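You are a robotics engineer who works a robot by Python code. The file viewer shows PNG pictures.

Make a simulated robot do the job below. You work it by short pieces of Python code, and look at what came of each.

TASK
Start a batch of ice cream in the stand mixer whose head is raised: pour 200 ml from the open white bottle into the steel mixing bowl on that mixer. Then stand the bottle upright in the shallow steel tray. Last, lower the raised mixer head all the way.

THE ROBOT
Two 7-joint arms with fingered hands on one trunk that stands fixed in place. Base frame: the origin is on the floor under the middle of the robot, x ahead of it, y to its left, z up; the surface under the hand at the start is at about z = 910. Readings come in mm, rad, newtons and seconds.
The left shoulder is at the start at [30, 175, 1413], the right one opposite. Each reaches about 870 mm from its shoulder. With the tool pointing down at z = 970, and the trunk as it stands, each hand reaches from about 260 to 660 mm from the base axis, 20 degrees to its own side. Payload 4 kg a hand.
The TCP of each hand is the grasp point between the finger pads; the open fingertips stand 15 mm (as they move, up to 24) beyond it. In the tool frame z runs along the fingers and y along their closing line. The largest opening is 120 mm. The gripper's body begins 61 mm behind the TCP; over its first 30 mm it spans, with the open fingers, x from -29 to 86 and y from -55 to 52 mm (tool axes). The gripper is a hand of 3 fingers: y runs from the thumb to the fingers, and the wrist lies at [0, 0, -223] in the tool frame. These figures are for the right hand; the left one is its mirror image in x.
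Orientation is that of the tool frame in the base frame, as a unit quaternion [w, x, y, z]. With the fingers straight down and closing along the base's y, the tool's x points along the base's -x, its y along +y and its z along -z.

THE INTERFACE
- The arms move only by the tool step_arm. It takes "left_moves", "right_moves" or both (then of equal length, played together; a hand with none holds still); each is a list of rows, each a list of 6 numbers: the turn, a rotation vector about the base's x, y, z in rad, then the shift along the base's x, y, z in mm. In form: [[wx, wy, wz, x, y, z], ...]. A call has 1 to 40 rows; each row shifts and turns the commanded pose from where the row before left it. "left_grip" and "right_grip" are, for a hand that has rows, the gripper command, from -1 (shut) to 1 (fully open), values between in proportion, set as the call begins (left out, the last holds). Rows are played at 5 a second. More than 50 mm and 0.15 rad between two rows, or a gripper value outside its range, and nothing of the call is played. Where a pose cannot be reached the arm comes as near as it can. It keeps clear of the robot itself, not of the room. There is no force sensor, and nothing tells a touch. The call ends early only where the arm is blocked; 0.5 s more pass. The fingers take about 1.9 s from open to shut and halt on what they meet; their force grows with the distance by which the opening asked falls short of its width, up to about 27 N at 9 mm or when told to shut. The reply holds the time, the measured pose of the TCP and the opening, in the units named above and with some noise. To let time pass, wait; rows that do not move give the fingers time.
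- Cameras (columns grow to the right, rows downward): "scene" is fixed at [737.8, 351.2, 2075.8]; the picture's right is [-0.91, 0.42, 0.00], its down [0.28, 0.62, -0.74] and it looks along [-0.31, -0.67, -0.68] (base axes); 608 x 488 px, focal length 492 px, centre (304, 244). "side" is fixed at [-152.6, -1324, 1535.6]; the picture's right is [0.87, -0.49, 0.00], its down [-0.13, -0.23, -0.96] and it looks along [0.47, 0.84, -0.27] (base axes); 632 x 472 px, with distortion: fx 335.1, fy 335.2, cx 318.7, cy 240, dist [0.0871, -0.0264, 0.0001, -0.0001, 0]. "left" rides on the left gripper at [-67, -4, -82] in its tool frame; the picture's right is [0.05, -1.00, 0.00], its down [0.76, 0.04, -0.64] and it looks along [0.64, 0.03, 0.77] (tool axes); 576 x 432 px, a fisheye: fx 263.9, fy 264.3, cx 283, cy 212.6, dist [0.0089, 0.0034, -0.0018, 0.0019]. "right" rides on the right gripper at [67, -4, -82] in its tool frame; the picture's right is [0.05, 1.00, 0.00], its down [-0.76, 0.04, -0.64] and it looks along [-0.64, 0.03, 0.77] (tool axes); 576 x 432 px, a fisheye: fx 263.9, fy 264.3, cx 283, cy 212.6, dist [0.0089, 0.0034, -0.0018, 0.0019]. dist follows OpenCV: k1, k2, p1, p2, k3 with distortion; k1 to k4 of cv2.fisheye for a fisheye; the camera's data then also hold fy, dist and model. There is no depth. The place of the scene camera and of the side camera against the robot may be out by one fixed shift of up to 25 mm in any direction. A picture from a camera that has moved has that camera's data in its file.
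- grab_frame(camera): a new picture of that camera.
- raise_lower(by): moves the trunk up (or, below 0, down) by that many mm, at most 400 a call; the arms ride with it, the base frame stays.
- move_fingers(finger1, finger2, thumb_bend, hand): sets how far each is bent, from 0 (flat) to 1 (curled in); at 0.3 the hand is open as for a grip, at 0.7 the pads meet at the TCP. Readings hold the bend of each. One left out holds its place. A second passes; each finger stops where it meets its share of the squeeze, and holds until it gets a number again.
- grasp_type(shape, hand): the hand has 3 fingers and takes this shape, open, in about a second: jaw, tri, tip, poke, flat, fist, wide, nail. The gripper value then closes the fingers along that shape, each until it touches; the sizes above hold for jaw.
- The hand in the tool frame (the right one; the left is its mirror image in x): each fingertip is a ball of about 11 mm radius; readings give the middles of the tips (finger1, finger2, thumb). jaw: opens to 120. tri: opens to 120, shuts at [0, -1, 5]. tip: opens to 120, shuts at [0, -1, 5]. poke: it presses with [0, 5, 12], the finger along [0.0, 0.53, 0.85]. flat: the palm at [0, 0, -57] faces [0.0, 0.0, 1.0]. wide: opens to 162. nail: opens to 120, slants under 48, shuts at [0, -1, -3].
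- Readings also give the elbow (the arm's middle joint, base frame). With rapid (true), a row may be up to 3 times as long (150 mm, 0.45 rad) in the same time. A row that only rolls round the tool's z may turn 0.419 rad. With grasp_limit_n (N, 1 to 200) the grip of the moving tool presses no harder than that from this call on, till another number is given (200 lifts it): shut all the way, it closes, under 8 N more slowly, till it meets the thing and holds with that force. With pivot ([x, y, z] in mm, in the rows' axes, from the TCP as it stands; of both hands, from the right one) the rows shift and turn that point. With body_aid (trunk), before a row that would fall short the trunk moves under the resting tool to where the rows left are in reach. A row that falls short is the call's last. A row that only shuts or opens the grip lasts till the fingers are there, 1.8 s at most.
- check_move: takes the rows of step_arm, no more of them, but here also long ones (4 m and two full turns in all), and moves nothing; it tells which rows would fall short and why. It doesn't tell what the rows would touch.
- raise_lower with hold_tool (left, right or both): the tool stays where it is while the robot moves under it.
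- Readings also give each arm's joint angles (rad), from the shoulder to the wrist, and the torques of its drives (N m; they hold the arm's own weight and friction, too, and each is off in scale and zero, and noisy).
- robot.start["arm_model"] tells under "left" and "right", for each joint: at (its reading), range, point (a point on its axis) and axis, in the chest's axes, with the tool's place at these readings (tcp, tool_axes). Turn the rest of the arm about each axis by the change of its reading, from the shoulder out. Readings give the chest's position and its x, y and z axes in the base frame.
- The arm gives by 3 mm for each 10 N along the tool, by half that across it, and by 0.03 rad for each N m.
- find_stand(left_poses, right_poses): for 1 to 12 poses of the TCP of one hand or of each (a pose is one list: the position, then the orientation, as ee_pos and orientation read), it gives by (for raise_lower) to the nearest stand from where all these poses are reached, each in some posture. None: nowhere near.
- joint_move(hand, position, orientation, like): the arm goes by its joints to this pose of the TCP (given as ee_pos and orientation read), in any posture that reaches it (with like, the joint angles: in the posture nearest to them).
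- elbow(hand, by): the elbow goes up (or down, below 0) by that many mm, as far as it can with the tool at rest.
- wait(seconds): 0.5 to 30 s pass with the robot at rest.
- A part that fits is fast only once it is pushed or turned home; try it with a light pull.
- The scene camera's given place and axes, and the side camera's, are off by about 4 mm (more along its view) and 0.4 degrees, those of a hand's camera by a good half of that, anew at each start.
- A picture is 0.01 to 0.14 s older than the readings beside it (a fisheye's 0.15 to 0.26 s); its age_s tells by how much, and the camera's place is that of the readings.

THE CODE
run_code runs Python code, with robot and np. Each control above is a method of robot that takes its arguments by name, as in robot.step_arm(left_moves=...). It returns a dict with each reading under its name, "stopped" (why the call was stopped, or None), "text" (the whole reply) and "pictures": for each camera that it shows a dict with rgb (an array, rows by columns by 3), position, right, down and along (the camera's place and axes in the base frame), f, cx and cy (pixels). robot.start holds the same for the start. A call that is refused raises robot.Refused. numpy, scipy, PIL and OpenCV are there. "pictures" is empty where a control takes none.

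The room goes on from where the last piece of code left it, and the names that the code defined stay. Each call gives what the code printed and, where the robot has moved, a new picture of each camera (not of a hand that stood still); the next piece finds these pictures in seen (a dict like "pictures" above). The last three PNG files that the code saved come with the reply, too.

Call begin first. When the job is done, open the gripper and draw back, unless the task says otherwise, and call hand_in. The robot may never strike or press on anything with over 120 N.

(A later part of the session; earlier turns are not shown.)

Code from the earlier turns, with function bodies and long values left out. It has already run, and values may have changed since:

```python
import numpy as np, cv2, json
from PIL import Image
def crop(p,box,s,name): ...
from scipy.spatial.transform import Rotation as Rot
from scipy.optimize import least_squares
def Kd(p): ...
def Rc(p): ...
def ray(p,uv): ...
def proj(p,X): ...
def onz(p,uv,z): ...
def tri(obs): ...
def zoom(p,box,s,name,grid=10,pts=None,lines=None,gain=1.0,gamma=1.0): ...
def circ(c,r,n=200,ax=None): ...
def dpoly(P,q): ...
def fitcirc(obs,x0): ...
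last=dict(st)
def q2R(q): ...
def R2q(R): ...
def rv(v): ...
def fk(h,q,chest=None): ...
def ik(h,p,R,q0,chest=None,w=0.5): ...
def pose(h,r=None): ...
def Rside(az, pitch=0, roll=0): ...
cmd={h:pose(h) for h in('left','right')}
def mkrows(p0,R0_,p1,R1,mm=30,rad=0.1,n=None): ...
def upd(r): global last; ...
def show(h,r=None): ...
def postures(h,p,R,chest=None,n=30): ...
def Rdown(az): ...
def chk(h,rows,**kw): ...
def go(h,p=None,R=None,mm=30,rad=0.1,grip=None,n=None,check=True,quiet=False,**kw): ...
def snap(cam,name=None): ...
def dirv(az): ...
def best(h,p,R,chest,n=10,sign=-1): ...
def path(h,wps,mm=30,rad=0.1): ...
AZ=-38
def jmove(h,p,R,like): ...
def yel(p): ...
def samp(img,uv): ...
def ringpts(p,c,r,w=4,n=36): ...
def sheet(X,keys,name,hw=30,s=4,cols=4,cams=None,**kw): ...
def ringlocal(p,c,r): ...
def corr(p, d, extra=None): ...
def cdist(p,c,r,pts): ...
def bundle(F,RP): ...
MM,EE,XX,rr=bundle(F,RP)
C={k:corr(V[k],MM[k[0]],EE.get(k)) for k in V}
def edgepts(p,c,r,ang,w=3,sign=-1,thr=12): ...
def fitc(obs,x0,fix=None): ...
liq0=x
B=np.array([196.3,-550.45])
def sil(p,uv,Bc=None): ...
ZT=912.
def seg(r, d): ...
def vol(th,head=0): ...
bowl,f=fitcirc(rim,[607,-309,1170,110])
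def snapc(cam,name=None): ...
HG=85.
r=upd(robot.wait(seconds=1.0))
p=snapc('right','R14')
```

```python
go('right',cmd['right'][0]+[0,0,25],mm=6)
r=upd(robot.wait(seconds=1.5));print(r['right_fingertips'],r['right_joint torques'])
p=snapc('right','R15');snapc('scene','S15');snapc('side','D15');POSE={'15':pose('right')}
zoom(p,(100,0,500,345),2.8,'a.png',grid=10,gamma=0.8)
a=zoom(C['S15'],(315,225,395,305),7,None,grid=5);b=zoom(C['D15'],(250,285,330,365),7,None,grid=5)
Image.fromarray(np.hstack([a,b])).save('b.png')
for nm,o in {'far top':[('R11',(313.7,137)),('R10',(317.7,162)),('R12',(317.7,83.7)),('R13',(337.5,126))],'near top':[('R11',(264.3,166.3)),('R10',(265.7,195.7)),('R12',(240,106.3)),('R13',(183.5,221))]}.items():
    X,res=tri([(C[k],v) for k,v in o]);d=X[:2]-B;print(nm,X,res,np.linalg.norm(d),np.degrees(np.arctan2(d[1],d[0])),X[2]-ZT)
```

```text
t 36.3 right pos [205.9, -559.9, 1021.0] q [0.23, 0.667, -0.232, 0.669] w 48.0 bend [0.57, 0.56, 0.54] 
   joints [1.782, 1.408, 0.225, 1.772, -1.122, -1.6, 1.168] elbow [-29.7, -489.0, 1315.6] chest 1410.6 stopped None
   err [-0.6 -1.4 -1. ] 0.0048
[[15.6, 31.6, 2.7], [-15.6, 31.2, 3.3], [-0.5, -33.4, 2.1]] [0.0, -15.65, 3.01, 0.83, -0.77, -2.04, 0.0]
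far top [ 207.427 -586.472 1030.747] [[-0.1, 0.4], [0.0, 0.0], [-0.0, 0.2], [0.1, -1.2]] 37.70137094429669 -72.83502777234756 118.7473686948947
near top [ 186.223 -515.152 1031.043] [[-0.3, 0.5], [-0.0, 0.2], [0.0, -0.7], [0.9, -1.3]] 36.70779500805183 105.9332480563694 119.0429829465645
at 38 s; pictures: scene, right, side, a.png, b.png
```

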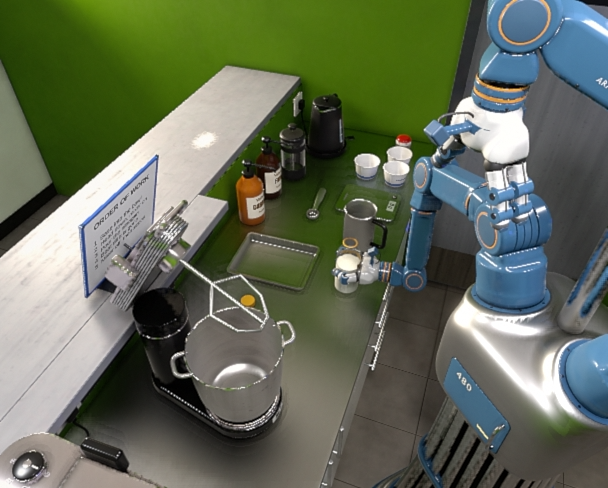

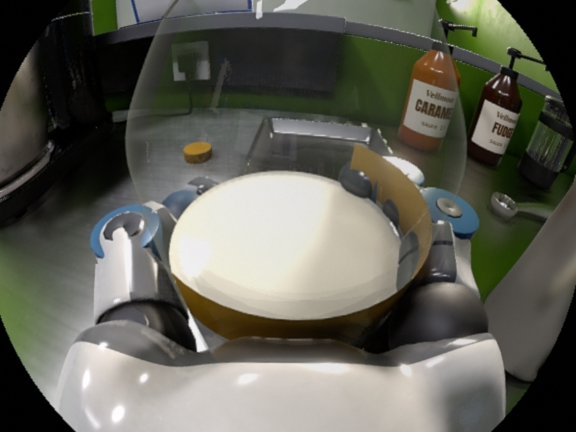

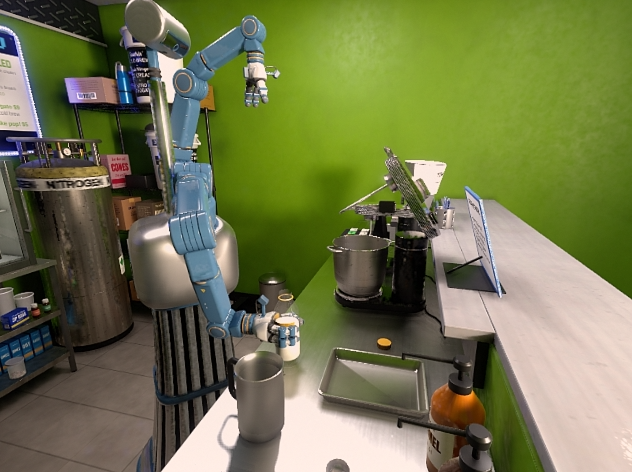

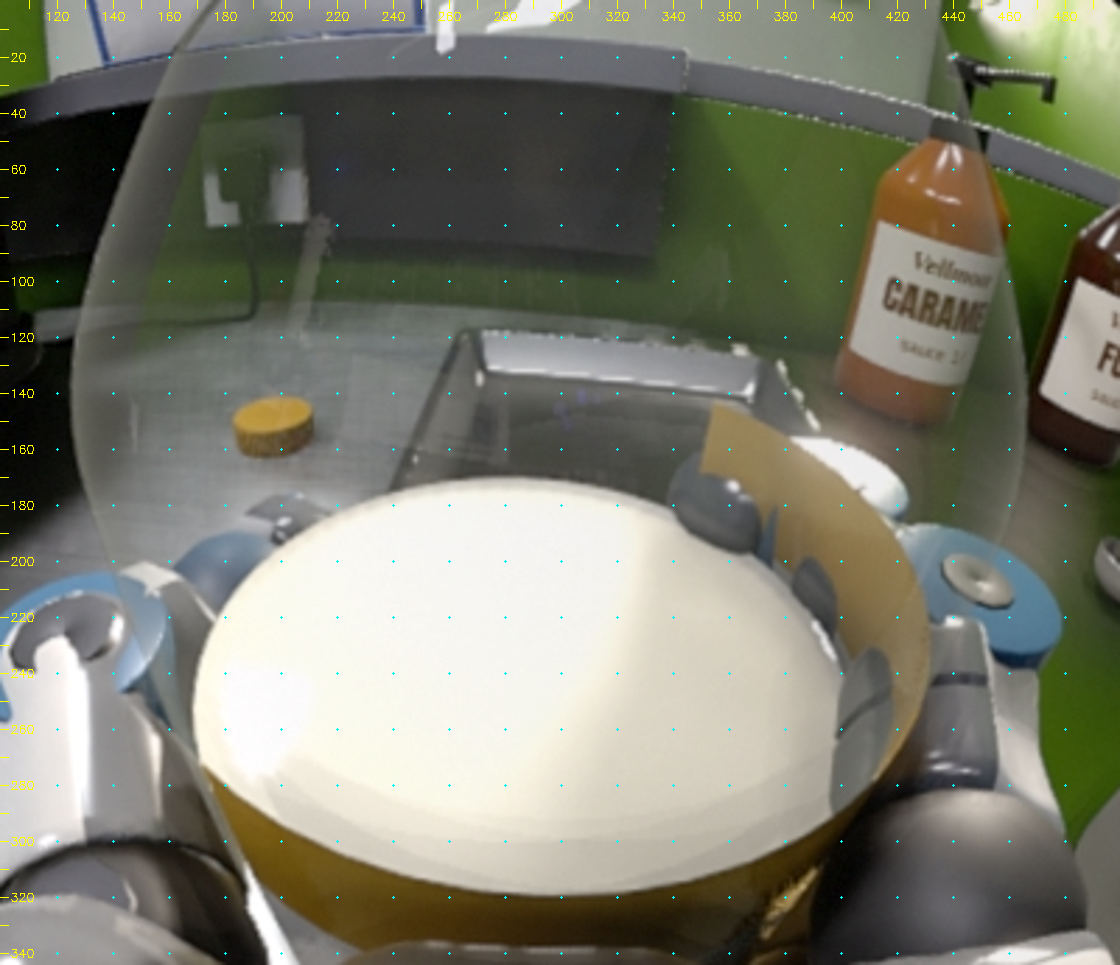

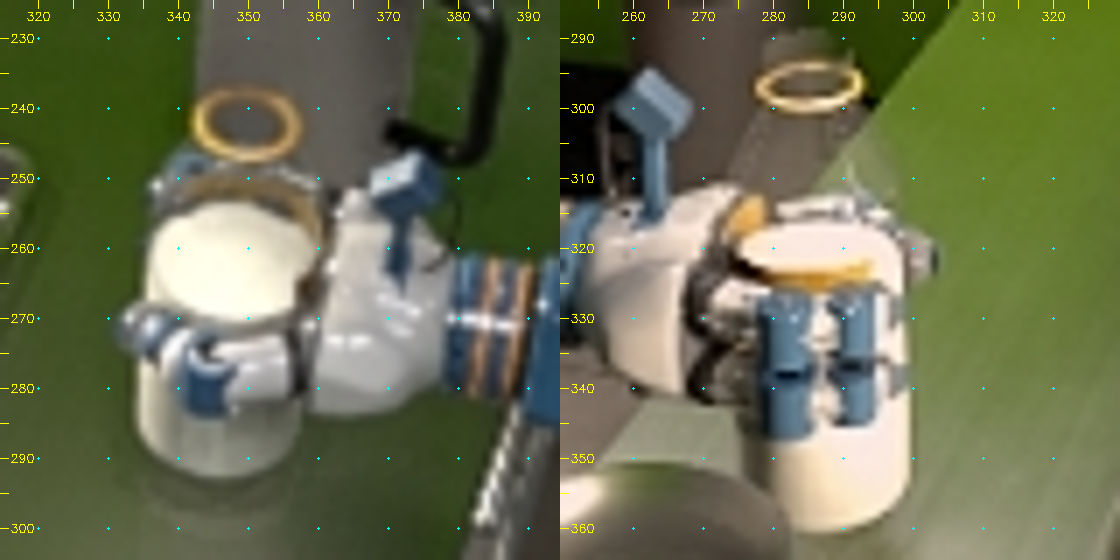

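```python
oh=np.array([0,3,8,128,136,141,148,155,166,177,197.5]);orr=np.array([32,35,36.5,36.5,36.4,35.4,32.6,28.9,23.5,18.3,18.3])
def bframe(x,P,R):
    # x: base centre in the tool frame (3), tilt (2)
    ax=np.array([1,x[3],x[4]]);ax/=np.linalg.norm(ax)
    return P+R@x[:3],R@ax
def silres(p,uv,o,ax):
    v=ray(p,uv);h=np.arange(0,197.5,1.);c=o+h[:,None]*ax-p['position']
    # smallest gap between the ray and the body of revolution
    t=np.linspace(10,300,600);X=p['position']+t[:,None]*v-o;hz=X@ax;rr_=np.linalg.norm(X-hz[:,None]*ax,axis=1)
    g=rr_-np.interp(hz,oh,orr);return g.min()
def cdist3(p,c,r,ax,pts):
    P=proj(p,circ(c,r,145,ax));a=P[:-1];d=P[1:]-a;pts=np.array(pts,float)
    w=pts[:,None,:]-a[None];t=np.clip((w*d).sum(2)/(d*d).sum(1),0,1)
    e=w-t[...,None]*d;n=np.linalg.norm(e,axis=2);i=n.argmin(1);j=np.arange(len(pts))
    return n[j,i]*np.sign(e[j,i,0]*d[i,1]-e[j,i,1]*d[i,0])
lab15=[(355,143.5),(380,155),(400,169),(420,191),(431,225),(427,255),(410,280),(380,302),(340,316),(300,319),(260,316.5),(220,305.5),(190,288),(171.5,273)]
sil15=[(125,140),(127,165),(133,183),(131,100),(145,55),(160,22),(466,150),(465,170),(460,190),(463,115),(452,60),(440,25)]
P,R=POSE['15']
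def f(x):
    o,ax=bframe(x,P,R)
    return np.r_[cdist3(C['R15'],o+118.9*ax,37.1,ax,lab15)/1.,[silres(C['R15'],q,o,ax)/0.7 for q in sil15],
       (proj(C['S15'],o+180.9*ax)-(349.9,242.2))/.3,(proj(C['D15'],o+180.9*ax)-(285.1,296.9))/.3]
s=least_squares(f,[-85,0,-22,0,0],loss='soft_l1');BH=s.x;print(BH,np.degrees(BH[3:]),s.fun.round(1))
o,ax=bframe(BH,P,R);print(o,ax,'grip pt',BH[:3]+85*np.array([1,BH[3],BH[4]]))
liq15=[(169,250),(174,228),(190,204),(215,184),(250,172.5),(280,170),(310,173.5),(335,181),(380,209),(395,230)]
def fl(h): return cdist3(C['R15'],o+h[0]*ax,35.33,[0,0,1],liq15)
s=least_squares(fl,[103]);print(s.x,s.fun)
zoom(C['R15'],(100,0,500,345),2.8,'a.png',grid=10,gamma=0.8,lines=[proj(C['R15'],circ(o+118.9*ax,37.1,ax=ax)),proj(C['R15'],circ(o+s.x[0]*ax,35.33))])
```

```text
[-87.463   1.148 -26.049  -0.002  -0.015] [-0.143 -0.833] [ 0.7  0.1 -0.2 -0.6  0.6 -0.   0.2 -0.1 -0.3  0.9 -0.2 -0.9  0.3  0.1  0.1 -0.  -0.2 -0.1  0.1 -0.4  0.2  0.5  0.4 -0.3 -0.2 -1.  -0.1  0.7  1.   1.8]
[ 184.967 -544.634  933.488] [-0.014  0.009  1.   ] grip pt [ -2.463   0.936 -27.285]
[101.989] [ 0.257  0.574  0.636 -0.929 -0.613 -0.333  0.242  0.654 -0.078 -0.089]
at 38 s; pictures: a.png
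```

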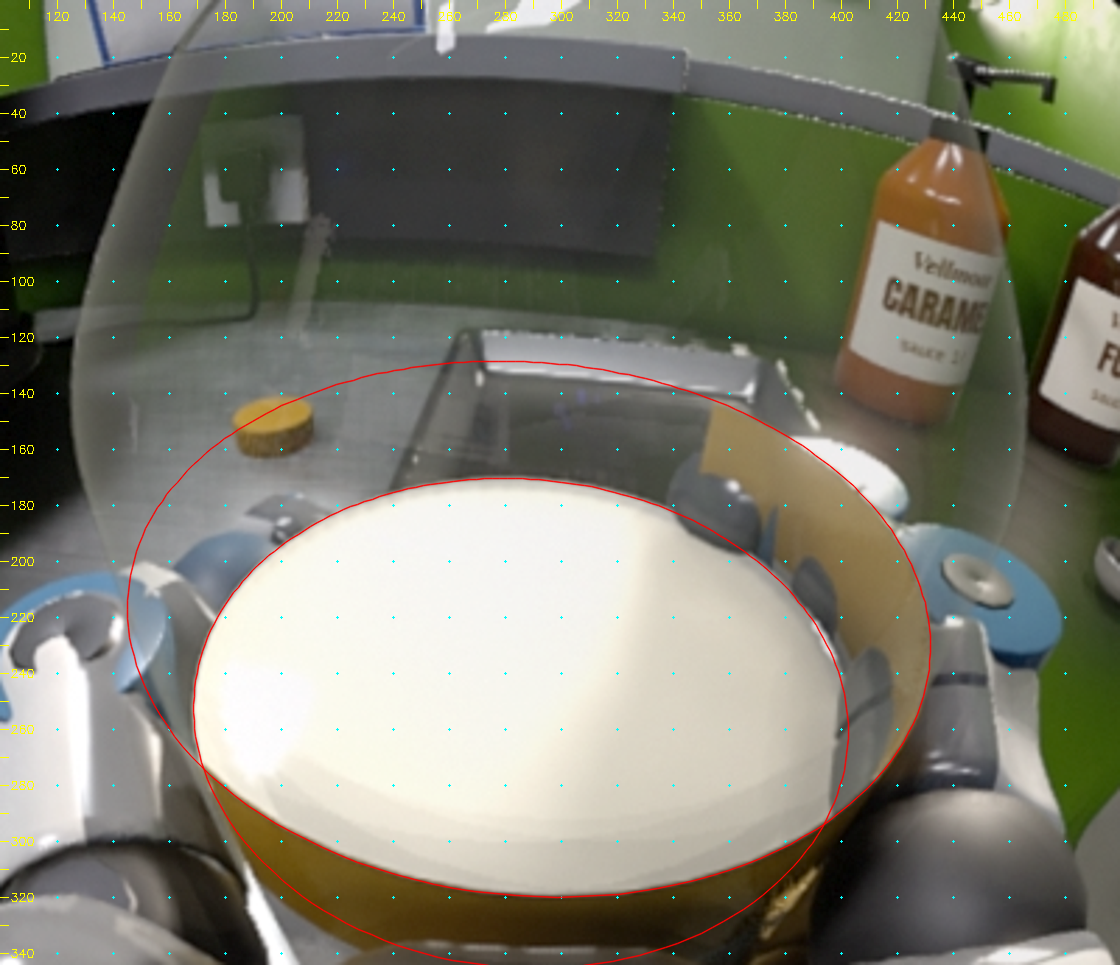

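```python
PAZ=-32;u=dirv(PAZ+90);BC=bowl[:3].copy()
def liptool():
    a=np.array([1,BH[3],BH[4]]);a/=np.linalg.norm(a);return BH[:3]+197.5*a+[0,-17.5,0]
LIP=liptool();print(LIP)
TH=[0,20,45,65,74,78,88];SIDE=[215,175,120,72,53,50,50];ZL=[1275,1268,1252,1234,1224,1221,1212]
def pourpose(th):
    R=Rside(PAZ,0,-th)
    L=np.r_[BC[:2],0]-np.interp(th,TH,SIDE)*u+[0,0,np.interp(th,TH,ZL)]
    return L-R@LIP,R
print('axis at 80',pourpose(80)[1][:,0],u)
def box(lo,hi,n=6):
    g=np.meshgrid(*[np.linspace(a,b,n) for a,b in zip(lo,hi)]);return np.c_[g[0].ravel(),g[1].ravel(),g[2].ravel()]
t_=np.linspace(0,2*np.pi,24)
bott=np.vstack([np.c_[np.full(24,BH[0]+h),BH[1]+np.interp(h,oh,orr)*np.cos(t_),BH[2]+h*BH[4]+np.interp(h,oh,orr)*np.sin(t_)] for h in np.linspace(0,197.5,25)])
handp=np.vstack([box([-14,-70,-60],[14,-30,18]),box([-30,30,-60],[30,70,18]),box([-32,-55,-109],[32,55,-57]),box([30,-22,-105],[88,18,-61]),box([-45,-45,-270],[45,45,-109])])
def segpts(a,b,n=15): return np.linspace(a,b,n)
tipb=(XX['b3']+XX['b4'])/2;b5=XX['b4']+(XX['b6']-XX['b4'])*.5+[0,25,-8]
beat=np.vstack([segpts(a,b) for a,b in [(XX['bj'],XX['b1']),(XX['b1'],XX['b2']),(XX['b2'],XX['b3']),(XX['b3'],XX['b4']),(XX['b4'],b5),(b5,XX['b6']),(XX['b6'],XX['bj']),(tipb,XX['bj']+(XX['bj']-tipb)*.6)]])
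bowlp=np.vstack([circ(BC-[0,0,d],112,90) for d in range(0,150,10)]+[box([463,-350,1135],[497,-280,1155])])
colp=np.vstack([circ([715,-435,z],65,40) for z in range(950,1220,15)])
from scipy.spatial import cKDTree
OB={'beater':cKDTree(beat),'bowl':cKDTree(bowlp),'column':cKDTree(colp)}
for th in [0,10,20,30,45,55,65,70,74,78,82,86,89]:
    P,R=pourpose(th)
    print(th,P.round(),{k:(round(t.query(P+bott@R.T)[0].min()),round(t.query(P+handp@R.T)[0].min())) for k,t in OB.items()})
wps=[(cmd['right'][0]*[1,1,0]+[0,0,1130],cmd['right'][1]),pourpose(0)]+[pourpose(t) for t in (20,45,65,74,78,88)]
rows=path('right',wps,48,0.145);print(len(rows));print(chk('right',rows)[1])
zoom(C['S15'],(90,180,310,450),4,'a.png',lines=[proj(C['S15'],beat),proj(C['S15'],circ(BC,110)),proj(C['S15'],circ([715,-435,1200],65))])
```

```text
[110.015 -16.844 -28.921]
axis at 80 [0.522 0.835 0.174] [0.53  0.848 0.   ]
0 [ 507. -527. 1165.] {'beater': (168, 172), 'bowl': (85, 50), 'column': (143, 97)}
10 [ 507. -526. 1166.] {'beater': (150, 159), 'bowl': (84, 49), 'column': (138, 95)}
20 [ 508. -524. 1170.] {'beater': (133, 147), 'bowl': (80, 46), 'column': (130, 94)}
30 [ 511. -519. 1175.] {'beater': (117, 134), 'bowl': (71, 43), 'column': (121, 92)}
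45 [ 518. -508. 1186.] {'beater': (97, 116), 'bowl': (56, 38), 'column': (107, 88)}
55 [ 526. -496. 1194.] {'beater': (81, 103), 'bowl': (45, 31), 'column': (95, 84)}
65 [ 535. -482. 1203.] {'beater': (66, 82), 'bowl': (37, 21), 'column': (83, 79)}
70 [ 539. -475. 1207.] {'beater': (63, 73), 'bowl': (34, 17), 'column': (78, 77)}
74 [ 543. -469. 1210.] {'beater': (63, 66), 'bowl': (32, 15), 'column': (75, 75)}
78 [ 544. -467. 1215.] {'beater': (64, 63), 'bowl': (34, 16), 'column': (74, 77)}
82 [ 544. -467. 1219.] {'beater': (66, 63), 'bowl': (35, 19), 'column': (74, 80)}
86 [ 544. -467. 1223.] {'beater': (69, 63), 'bowl': (36, 23), 'column': (74, 83)}
89 [ 544. -466. 1227.] {'beater': (70, 62), 'bowl': (38, 26), 'column': (74, 85)}
25
every row is in reach
right fingertips at the last pose, as now bent (base frame): [[555.0, -456.0, 1257.0], [538.0, -483.0, 1256.0], [547.0, -467.0, 1192.0]]
at 38 s; pictures: scene, side, a.png
```

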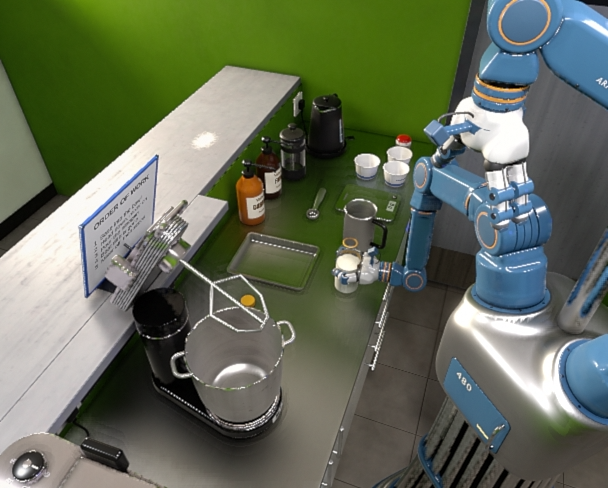

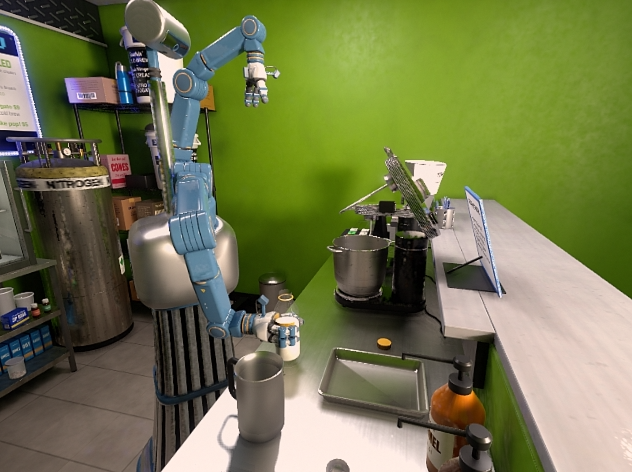

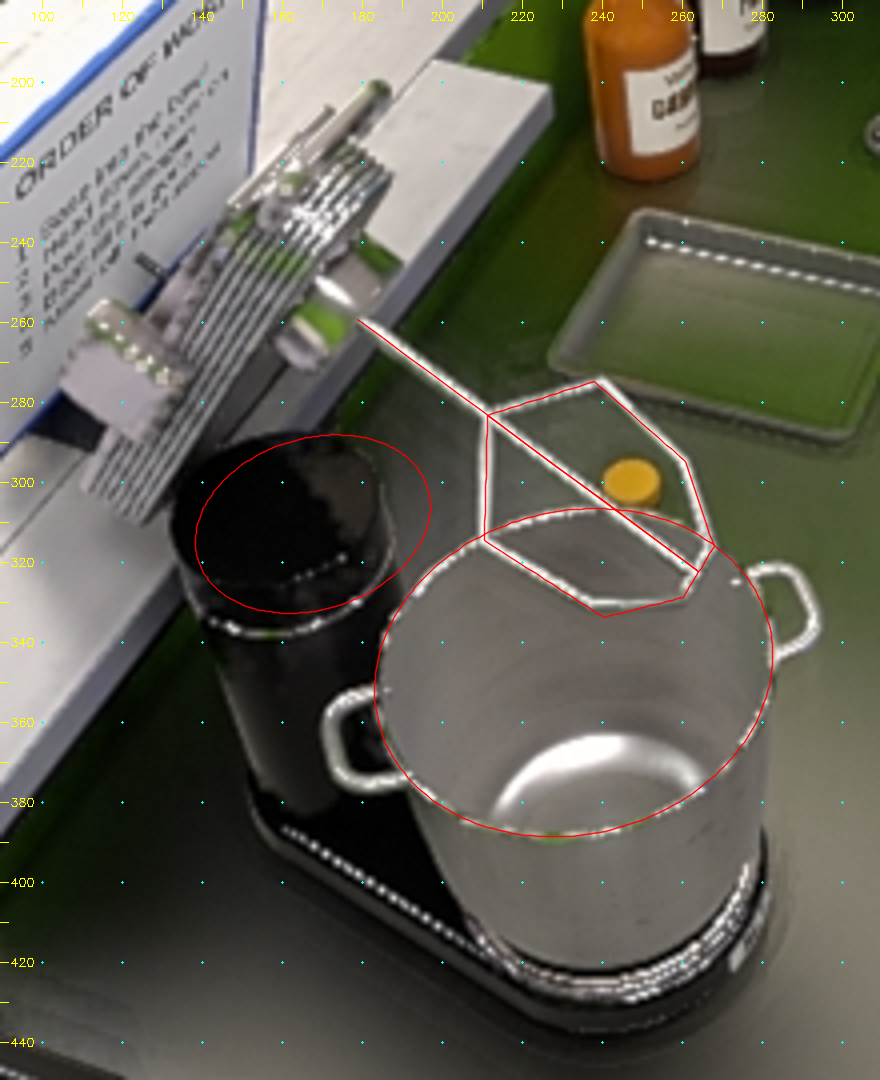

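```python
ZL=[1278,1271,1256,1239,1229,1226,1215]
def play(h,poses,check=True,quiet=False,tol=8,**kw):
    p0,R0_=cmd[h];rows=[]
    for p,R in poses:
        p=np.array(p,float);rows+=mkrows(p0,R0_,p,R,n=1);p0,R0_=p,R
    if check:
        ok,t=chk(h,rows)
        if not ok: print('CHECK:',t); raise RuntimeError('would fall short')
    r=upd(robot.step_arm(**{h+'_moves':rows},**kw));cmd[h]=(p0,R0_)
    pm,Rm=pose(h);e=np.linalg.norm(pm-p0);ea=np.linalg.norm(Rot.from_matrix(Rm@R0_.T).as_rotvec())
    if r['stopped'] or e>tol or ea>0.06:
        print('!! off by',e,ea,r['stopped']); print(r['text']); raise RuntimeError('off')
    if not quiet: show(h); print('   err',np.round(pm-p0,1),round(ea,4))
    return r
def ease(n): return 0.5-0.5*np.cos(np.pi*np.arange(1,n+1)/n)
def smooth(h,p,R=None,n=12,**kw):
    p0,R0_=cmd[h];R=R0_ if R is None else R;w=Rot.from_matrix(R@R0_.T).as_rotvec();p=np.array(p,float)
    return play(h,[(p0+(p-p0)*s,rv(w*s)@R0_) for s in ease(n)],**kw)
smooth('right',cmd['right'][0]+[25,-5,100],n=10)
smooth('right',*pourpose(0),n=22)
r=upd(robot.wait(seconds=2));print(r['right_fingertips'],r['right_joint torques'])
p=snapc('right','R16');snapc('scene','S16');snapc('side','D16');POSE['16']=pose('right')
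o,ax=bframe(BH,*POSE['16'])
zoom(p,(100,0,500,345),2.8,'a.png',grid=10,gamma=0.8,lines=[proj(p,circ(o+118.9*ax,37.1,ax=ax)),proj(p,circ(o+102*ax,35.33))])
```

```text
t 40.0 right pos [232.0, -564.6, 1121.0] q [0.229, 0.667, -0.232, 0.67] w 48.0 bend [0.57, 0.56, 0.54] 
   joints [1.791, 1.14, 0.314, 2.082, -1.035, -1.573, 1.094] elbow [-28.4, -504.8, 1409.2] chest 1413.0 stopped None
   err [ 0.5 -1.1 -1. ] 0.0061
t 45.5 right pos [507.2, -527.8, 1167.5] q [0.197, 0.68, -0.196, 0.679] w 46.2 bend [0.57, 0.56, 0.55] 
   joints [1.297, 1.178, 0.607, 1.845, -0.545, -1.309, 0.887] elbow [136.2, -492.4, 1404.6] chest 1413.0 stopped None
   err [ 0.6 -0.8 -0.5] 0.0049
[[15.2, 32.3, 4.1], [-14.5, 32.1, 3.0], [-0.5, -33.4, 2.1]] [-4.28, -17.86, 7.17, -0.98, -1.17, -1.73, 0.0]
at 48 s; pictures: scene, right, side, a.png
```

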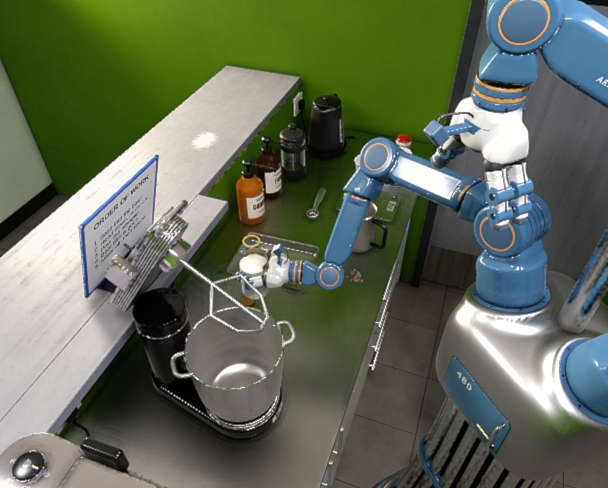

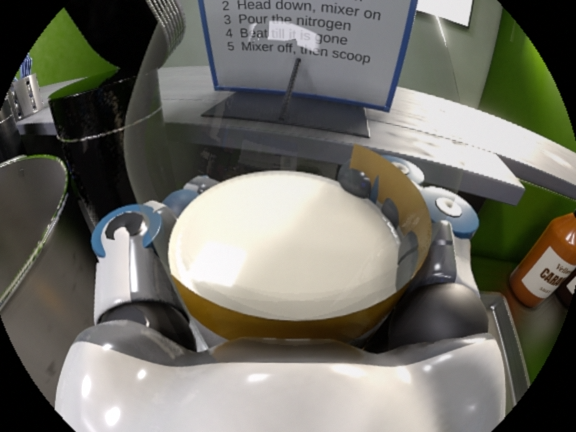

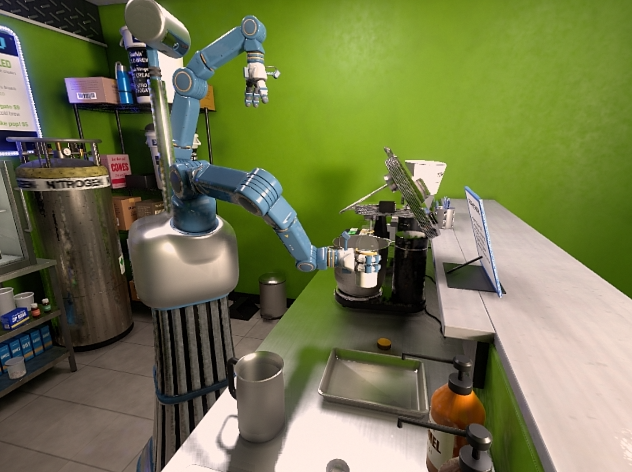

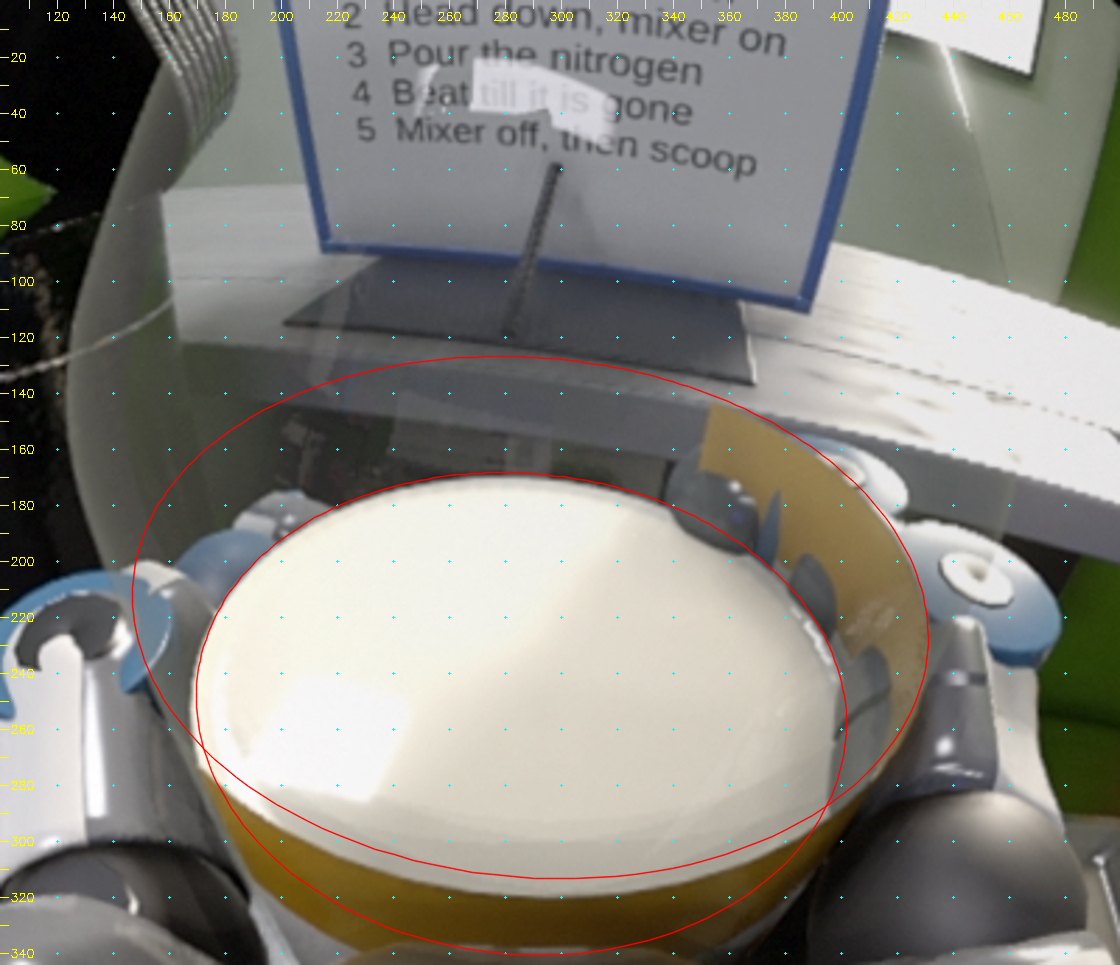

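```python
P,R=POSE['15'];p=C['R15']
CT=dict(p);CT['position']=R.T@(p['position']-P)
for k in('right','down','along'):CT[k]=R.T@p[k]
def intool(p):
    q=dict(CT);q['rgb']=p['rgb'];return q
wps=[([350,-30,1640],Rdown(100)),([400,-40,1560],Rdown(10)),([480,-90,1440],Rdown(-68))]
rows=path('left',wps,45,0.145);print(len(rows));ok,t=chk('left',rows);print(t)
if ok:
    for w in wps: go('left',*w,mm=30,rad=0.12)
    robot.wait(seconds=0.5);p=snapc('left','L1')
    zoom(p,(80,0,500,345),2.6,'a.png',lines=[proj(p,beat),proj(p,circ(BC,110))])
```

```text
31
every row is in reach
left fingertips at the last pose, as now bent (base frame): [[408.0, -103.0, 1436.0], [419.0, -131.0, 1436.0], [546.0, -63.0, 1438.0]]
t 51.0 left pos [350.6, -31.3, 1641.5] q [-0.001, 0.643, 0.766, 0.0] w 119.9 bend [0.3, 0.3, 0.3] 
   joints [-0.97, 0.428, -0.237, 1.059, -0.169, 1.904, 0.88] elbow [136.4, 148.0, 1730.3] chest 1413.0 stopped None
   err [ 0.6 -1.3  1.5] 0.002
t 54.3 left pos [400.7, -40.9, 1560.5] q [0.0, 0.996, 0.085, -0.001] w 119.9 bend [0.3, 0.3, 0.3] 
   joints [-0.698, 0.476, 0.047, 1.222, -0.279, 1.681, -0.656] elbow [168.4, 158.6, 1719.1] chest 1414.3 stopped None
   err [ 0.7 -0.9  0.5] 0.0047
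t 57.2 left pos [480.3, -91.0, 1441.0] q [0.0, 0.827, -0.562, -0.003] w 119.9 bend [0.3, 0.3, 0.3] 
   joints [-0.51, 0.792, 0.251, 1.122, -0.443, 1.499, -1.963] elbow [254.0, 120.4, 1653.8] chest 1412.0 stopped None
   err [ 0.3 -1.   1. ] 0.0092
at 58 s; pictures: scene, right, left, side, a.png
```

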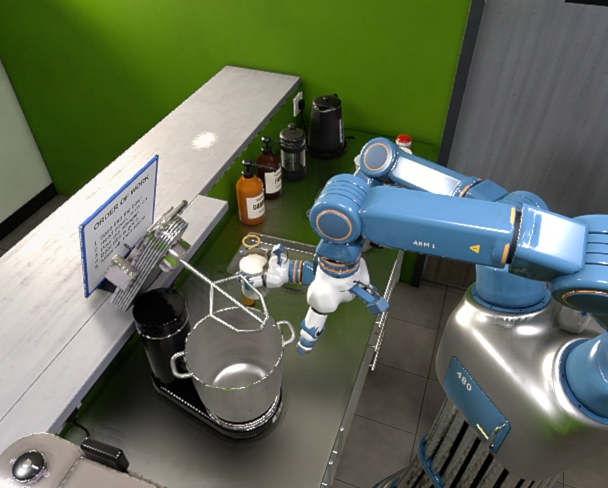

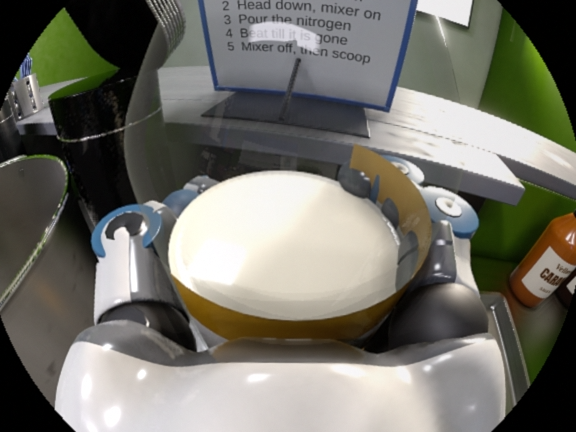

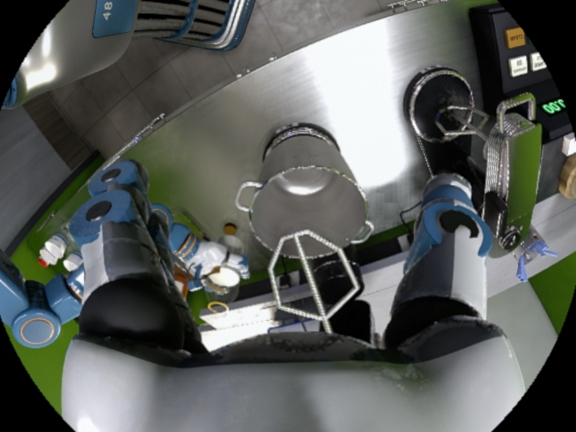

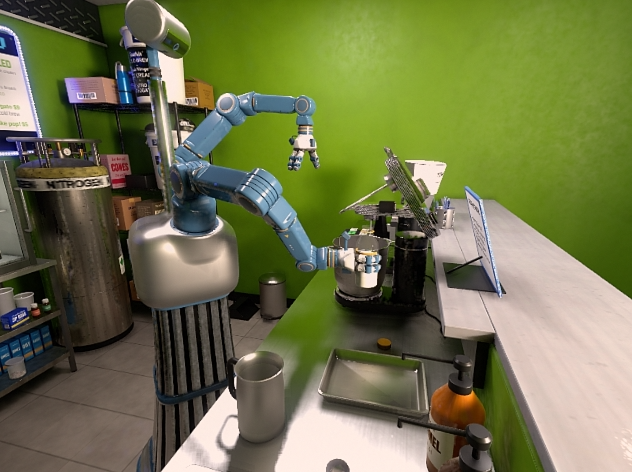

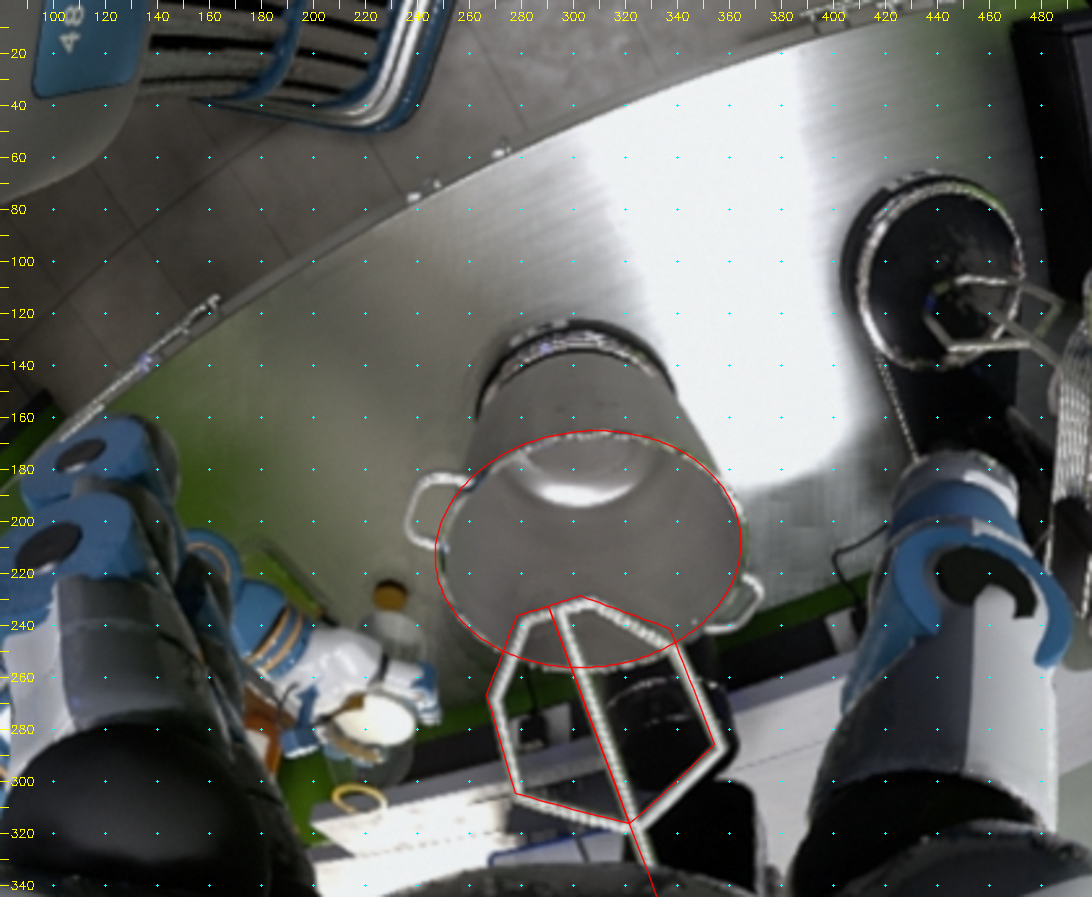

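```python
TILT=[0.]
def tilt(th,n,lin=False,**kw):
    t0=TILT[0];ss=np.arange(1,n+1)/n if lin else ease(n)
    r=play('right',[pourpose(t0+(th-t0)*s) for s in ss],**kw);TILT[0]=th;return r
def bottle_lines(p,P,R):
    o,ax=bframe(BH,P,R)
    return [proj(p,circ(o+h*ax,r,60,ax)) for h,r in((197.5,18.3),(180.9,20),(0,34))]
def look(tag,save=True):
    P,R=pose('right');POSE[tag]=(P,R)
    a=snapc('scene','S'+tag);b=snapc('left','L'+tag);c=snapc('right','R'+tag)
    o,ax=bframe(BH,P,R);print('tilt',np.degrees(np.arccos(ax[2])),'lip',(P+R@LIP).round(1))
    if save:
        Image.fromarray(np.hstack([zoom(a,(170,240,310,400),4,None,lines=bottle_lines(a,P,R)[:2]),zoom(b,(190,150,370,310),4,None,lines=bottle_lines(b,P,R)[:2])])).save('a.png')
tilt(45,16);tilt(68,14)
upd(robot.wait(seconds=1.5));look('20')
```

```text
t 61.3 right pos [518.8, -508.3, 1189.7] q [0.44, 0.702, 0.079, 0.554] w 46.0 bend [0.57, 0.57, 0.55] 
   joints [1.101, 1.058, 0.435, 1.901, -0.393, -1.408, 0.222] elbow [182.6, -468.8, 1447.1] chest 1413.3 stopped None
   err [ 0.5 -0.1 -0.4] 0.0027
t 64.5 right pos [537.6, -477.5, 1210.3] q [0.541, 0.674, 0.219, 0.454] w 45.7 bend [0.57, 0.57, 0.55] 
   joints [0.942, 0.997, 0.351, 1.948, -0.257, -1.463, -0.147] elbow [214.0, -448.4, 1479.1] chest 1413.3 stopped None
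   err [0.4 0.4 0.2] 0.0034
tilt 68.08637726663117 lip [ 570.3 -370.8 1236. ]
at 66 s; pictures: scene, right, side, a.png
```

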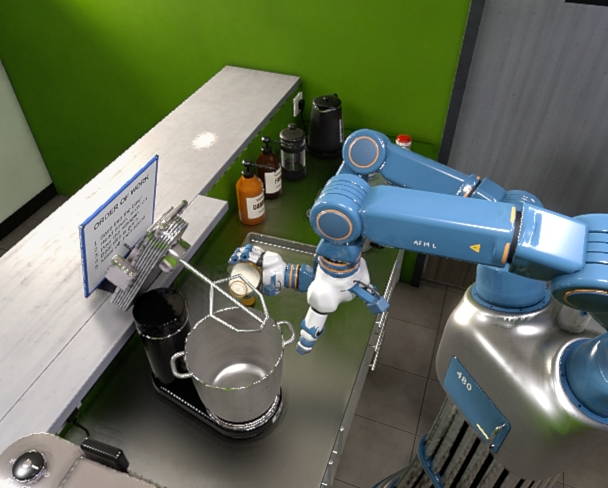

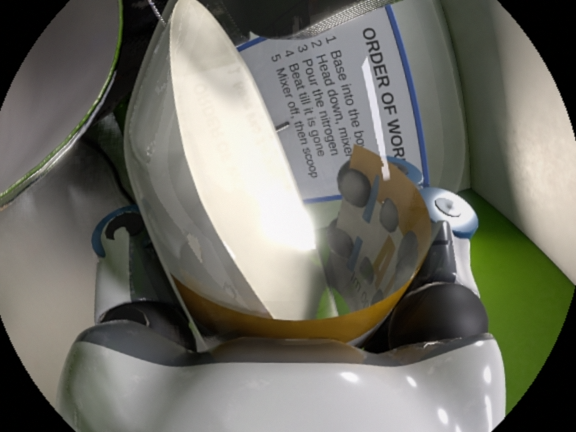

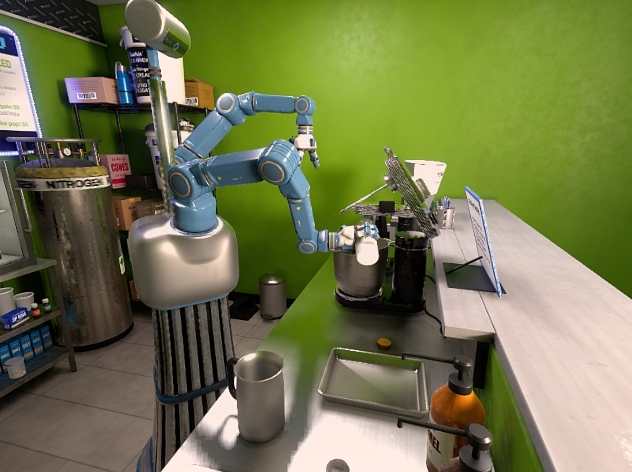

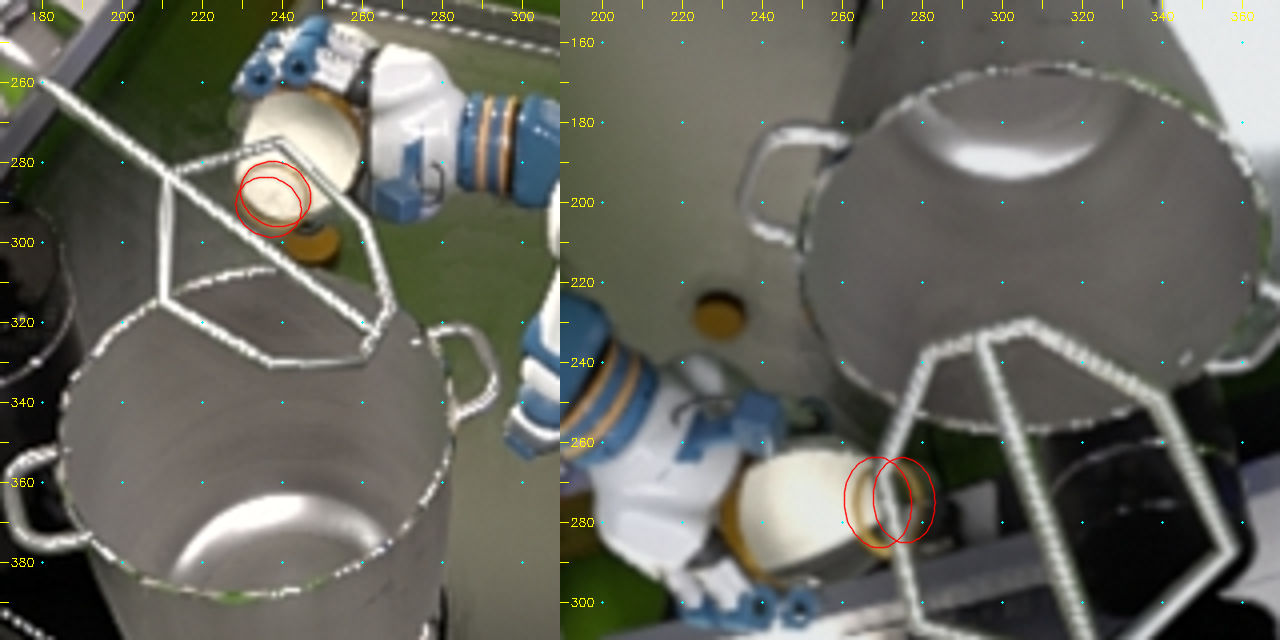

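```python
tilt(75,12,quiet=True);upd(robot.wait(seconds=1.0))
r=tilt(80,25,lin=True,check=False)
look('21')
```

```text
t 74.9 right pos [545.9, -467.3, 1221.2] q [0.585, 0.647, 0.287, 0.396] w 45.2 bend [0.57, 0.57, 0.55] 
   joints [0.864, 0.965, 0.3, 1.963, -0.197, -1.48, -0.325] elbow [227.7, -437.5, 1490.5] chest 1413.3 stopped None
   err [ 1.9 -0.2 -0.1] 0.0036
tilt 79.96844861651061 lip [ 580.3 -357.6 1224.1]
at 76 s; pictures: scene, right, side, a.png
```

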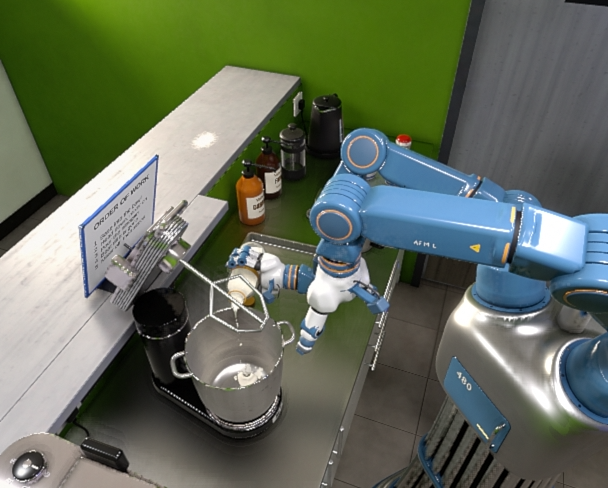

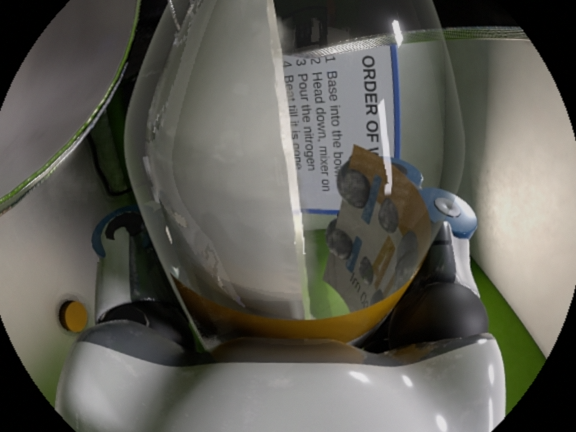

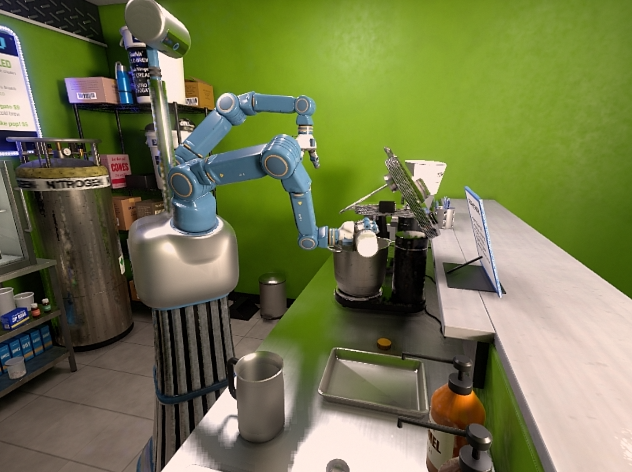

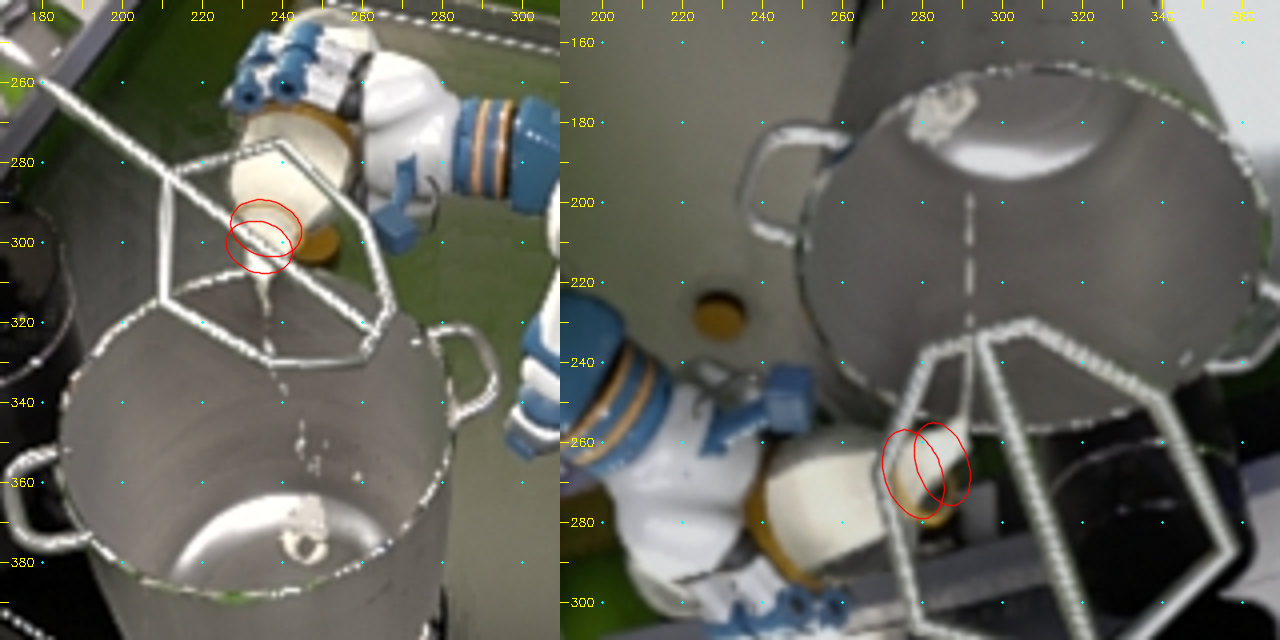

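```python
r=tilt(84.5,25,lin=True,check=False);t0=r['clock']
look('22');seq=[]
for i in range(4):
    r=upd(robot.wait(seconds=2.0));seq.append((r['clock']-t0,snapc('right'),pose('right')));print(r['clock']-t0,r['right_joint torques'])
Image.open('a.png').save('b.png')
look('23')
r=tilt(72,8,check=False,quiet=True);upd(robot.wait(seconds=2.0))
tilt(45,12,quiet=True);tilt(0,18)
r=upd(robot.wait(seconds=4.0));print(r['right_joint torques'],r['right_fingertips'])
look('24',save=False)
p=intool(C['R24'])
o,ax=bframe(BH,np.zeros(3),np.eye(3))
zoom(p,(100,0,500,345),2.8,'c.png',grid=10,gamma=0.8,lines=[proj(p,circ(o+118.9*ax,37.1,ax=ax))])
```

```text
t 84.1 right pos [546.3, -465.3, 1225.6] q [0.601, 0.635, 0.313, 0.372] w 45.2 bend [0.57, 0.57, 0.55] 
   joints [0.841, 0.946, 0.279, 1.974, -0.18, -1.478, -0.384] elbow [233.7, -428.8, 1499.9] chest 1413.3 stopped None
   err [2.2 1.7 0.5] 0.0016
tilt 84.62491989050154 lip [ 580.7 -355.7 1219.5]
3.6000000000000085 [-5.38, -18.1, 4.6, -2.57, -0.81, -1.78, 0.02]
6.0 [-5.29, -18.08, 4.55, -2.56, -0.81, -1.77, -0.01]
8.400000000000006 [-5.35, -18.06, 4.53, -2.51, -0.81, -1.76, 0.0]
10.900000000000006 [-5.28, -18.05, 4.55, -2.54, -0.8, -1.77, 0.01]
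tilt 84.62491989050154 lip [ 580.6 -355.7 1219.6]
t 107.4 right pos [508.3, -526.7, 1168.1] q [0.193, 0.681, -0.192, 0.679] w 45.3 bend [0.57, 0.57, 0.55] 
   joints [1.3, 1.182, 0.609, 1.841, -0.553, -1.299, 0.887] elbow [134.6, -491.8, 1406.0] chest 1416.6 stopped None
   err [1.7 0.3 0.1] 0.0075
[-3.98, -17.31, 6.75, -0.74, -1.04, -1.53, 0.0] [[14.4, 31.0, 4.0], [-16.4, 30.8, 3.8], [-0.5, -33.4, 2.1]]
tilt 0.7026423600718298 lip [ 492.7 -497.2 1278.2]
at 111 s; pictures: scene, right, side, b.png, a.png, c.png
```

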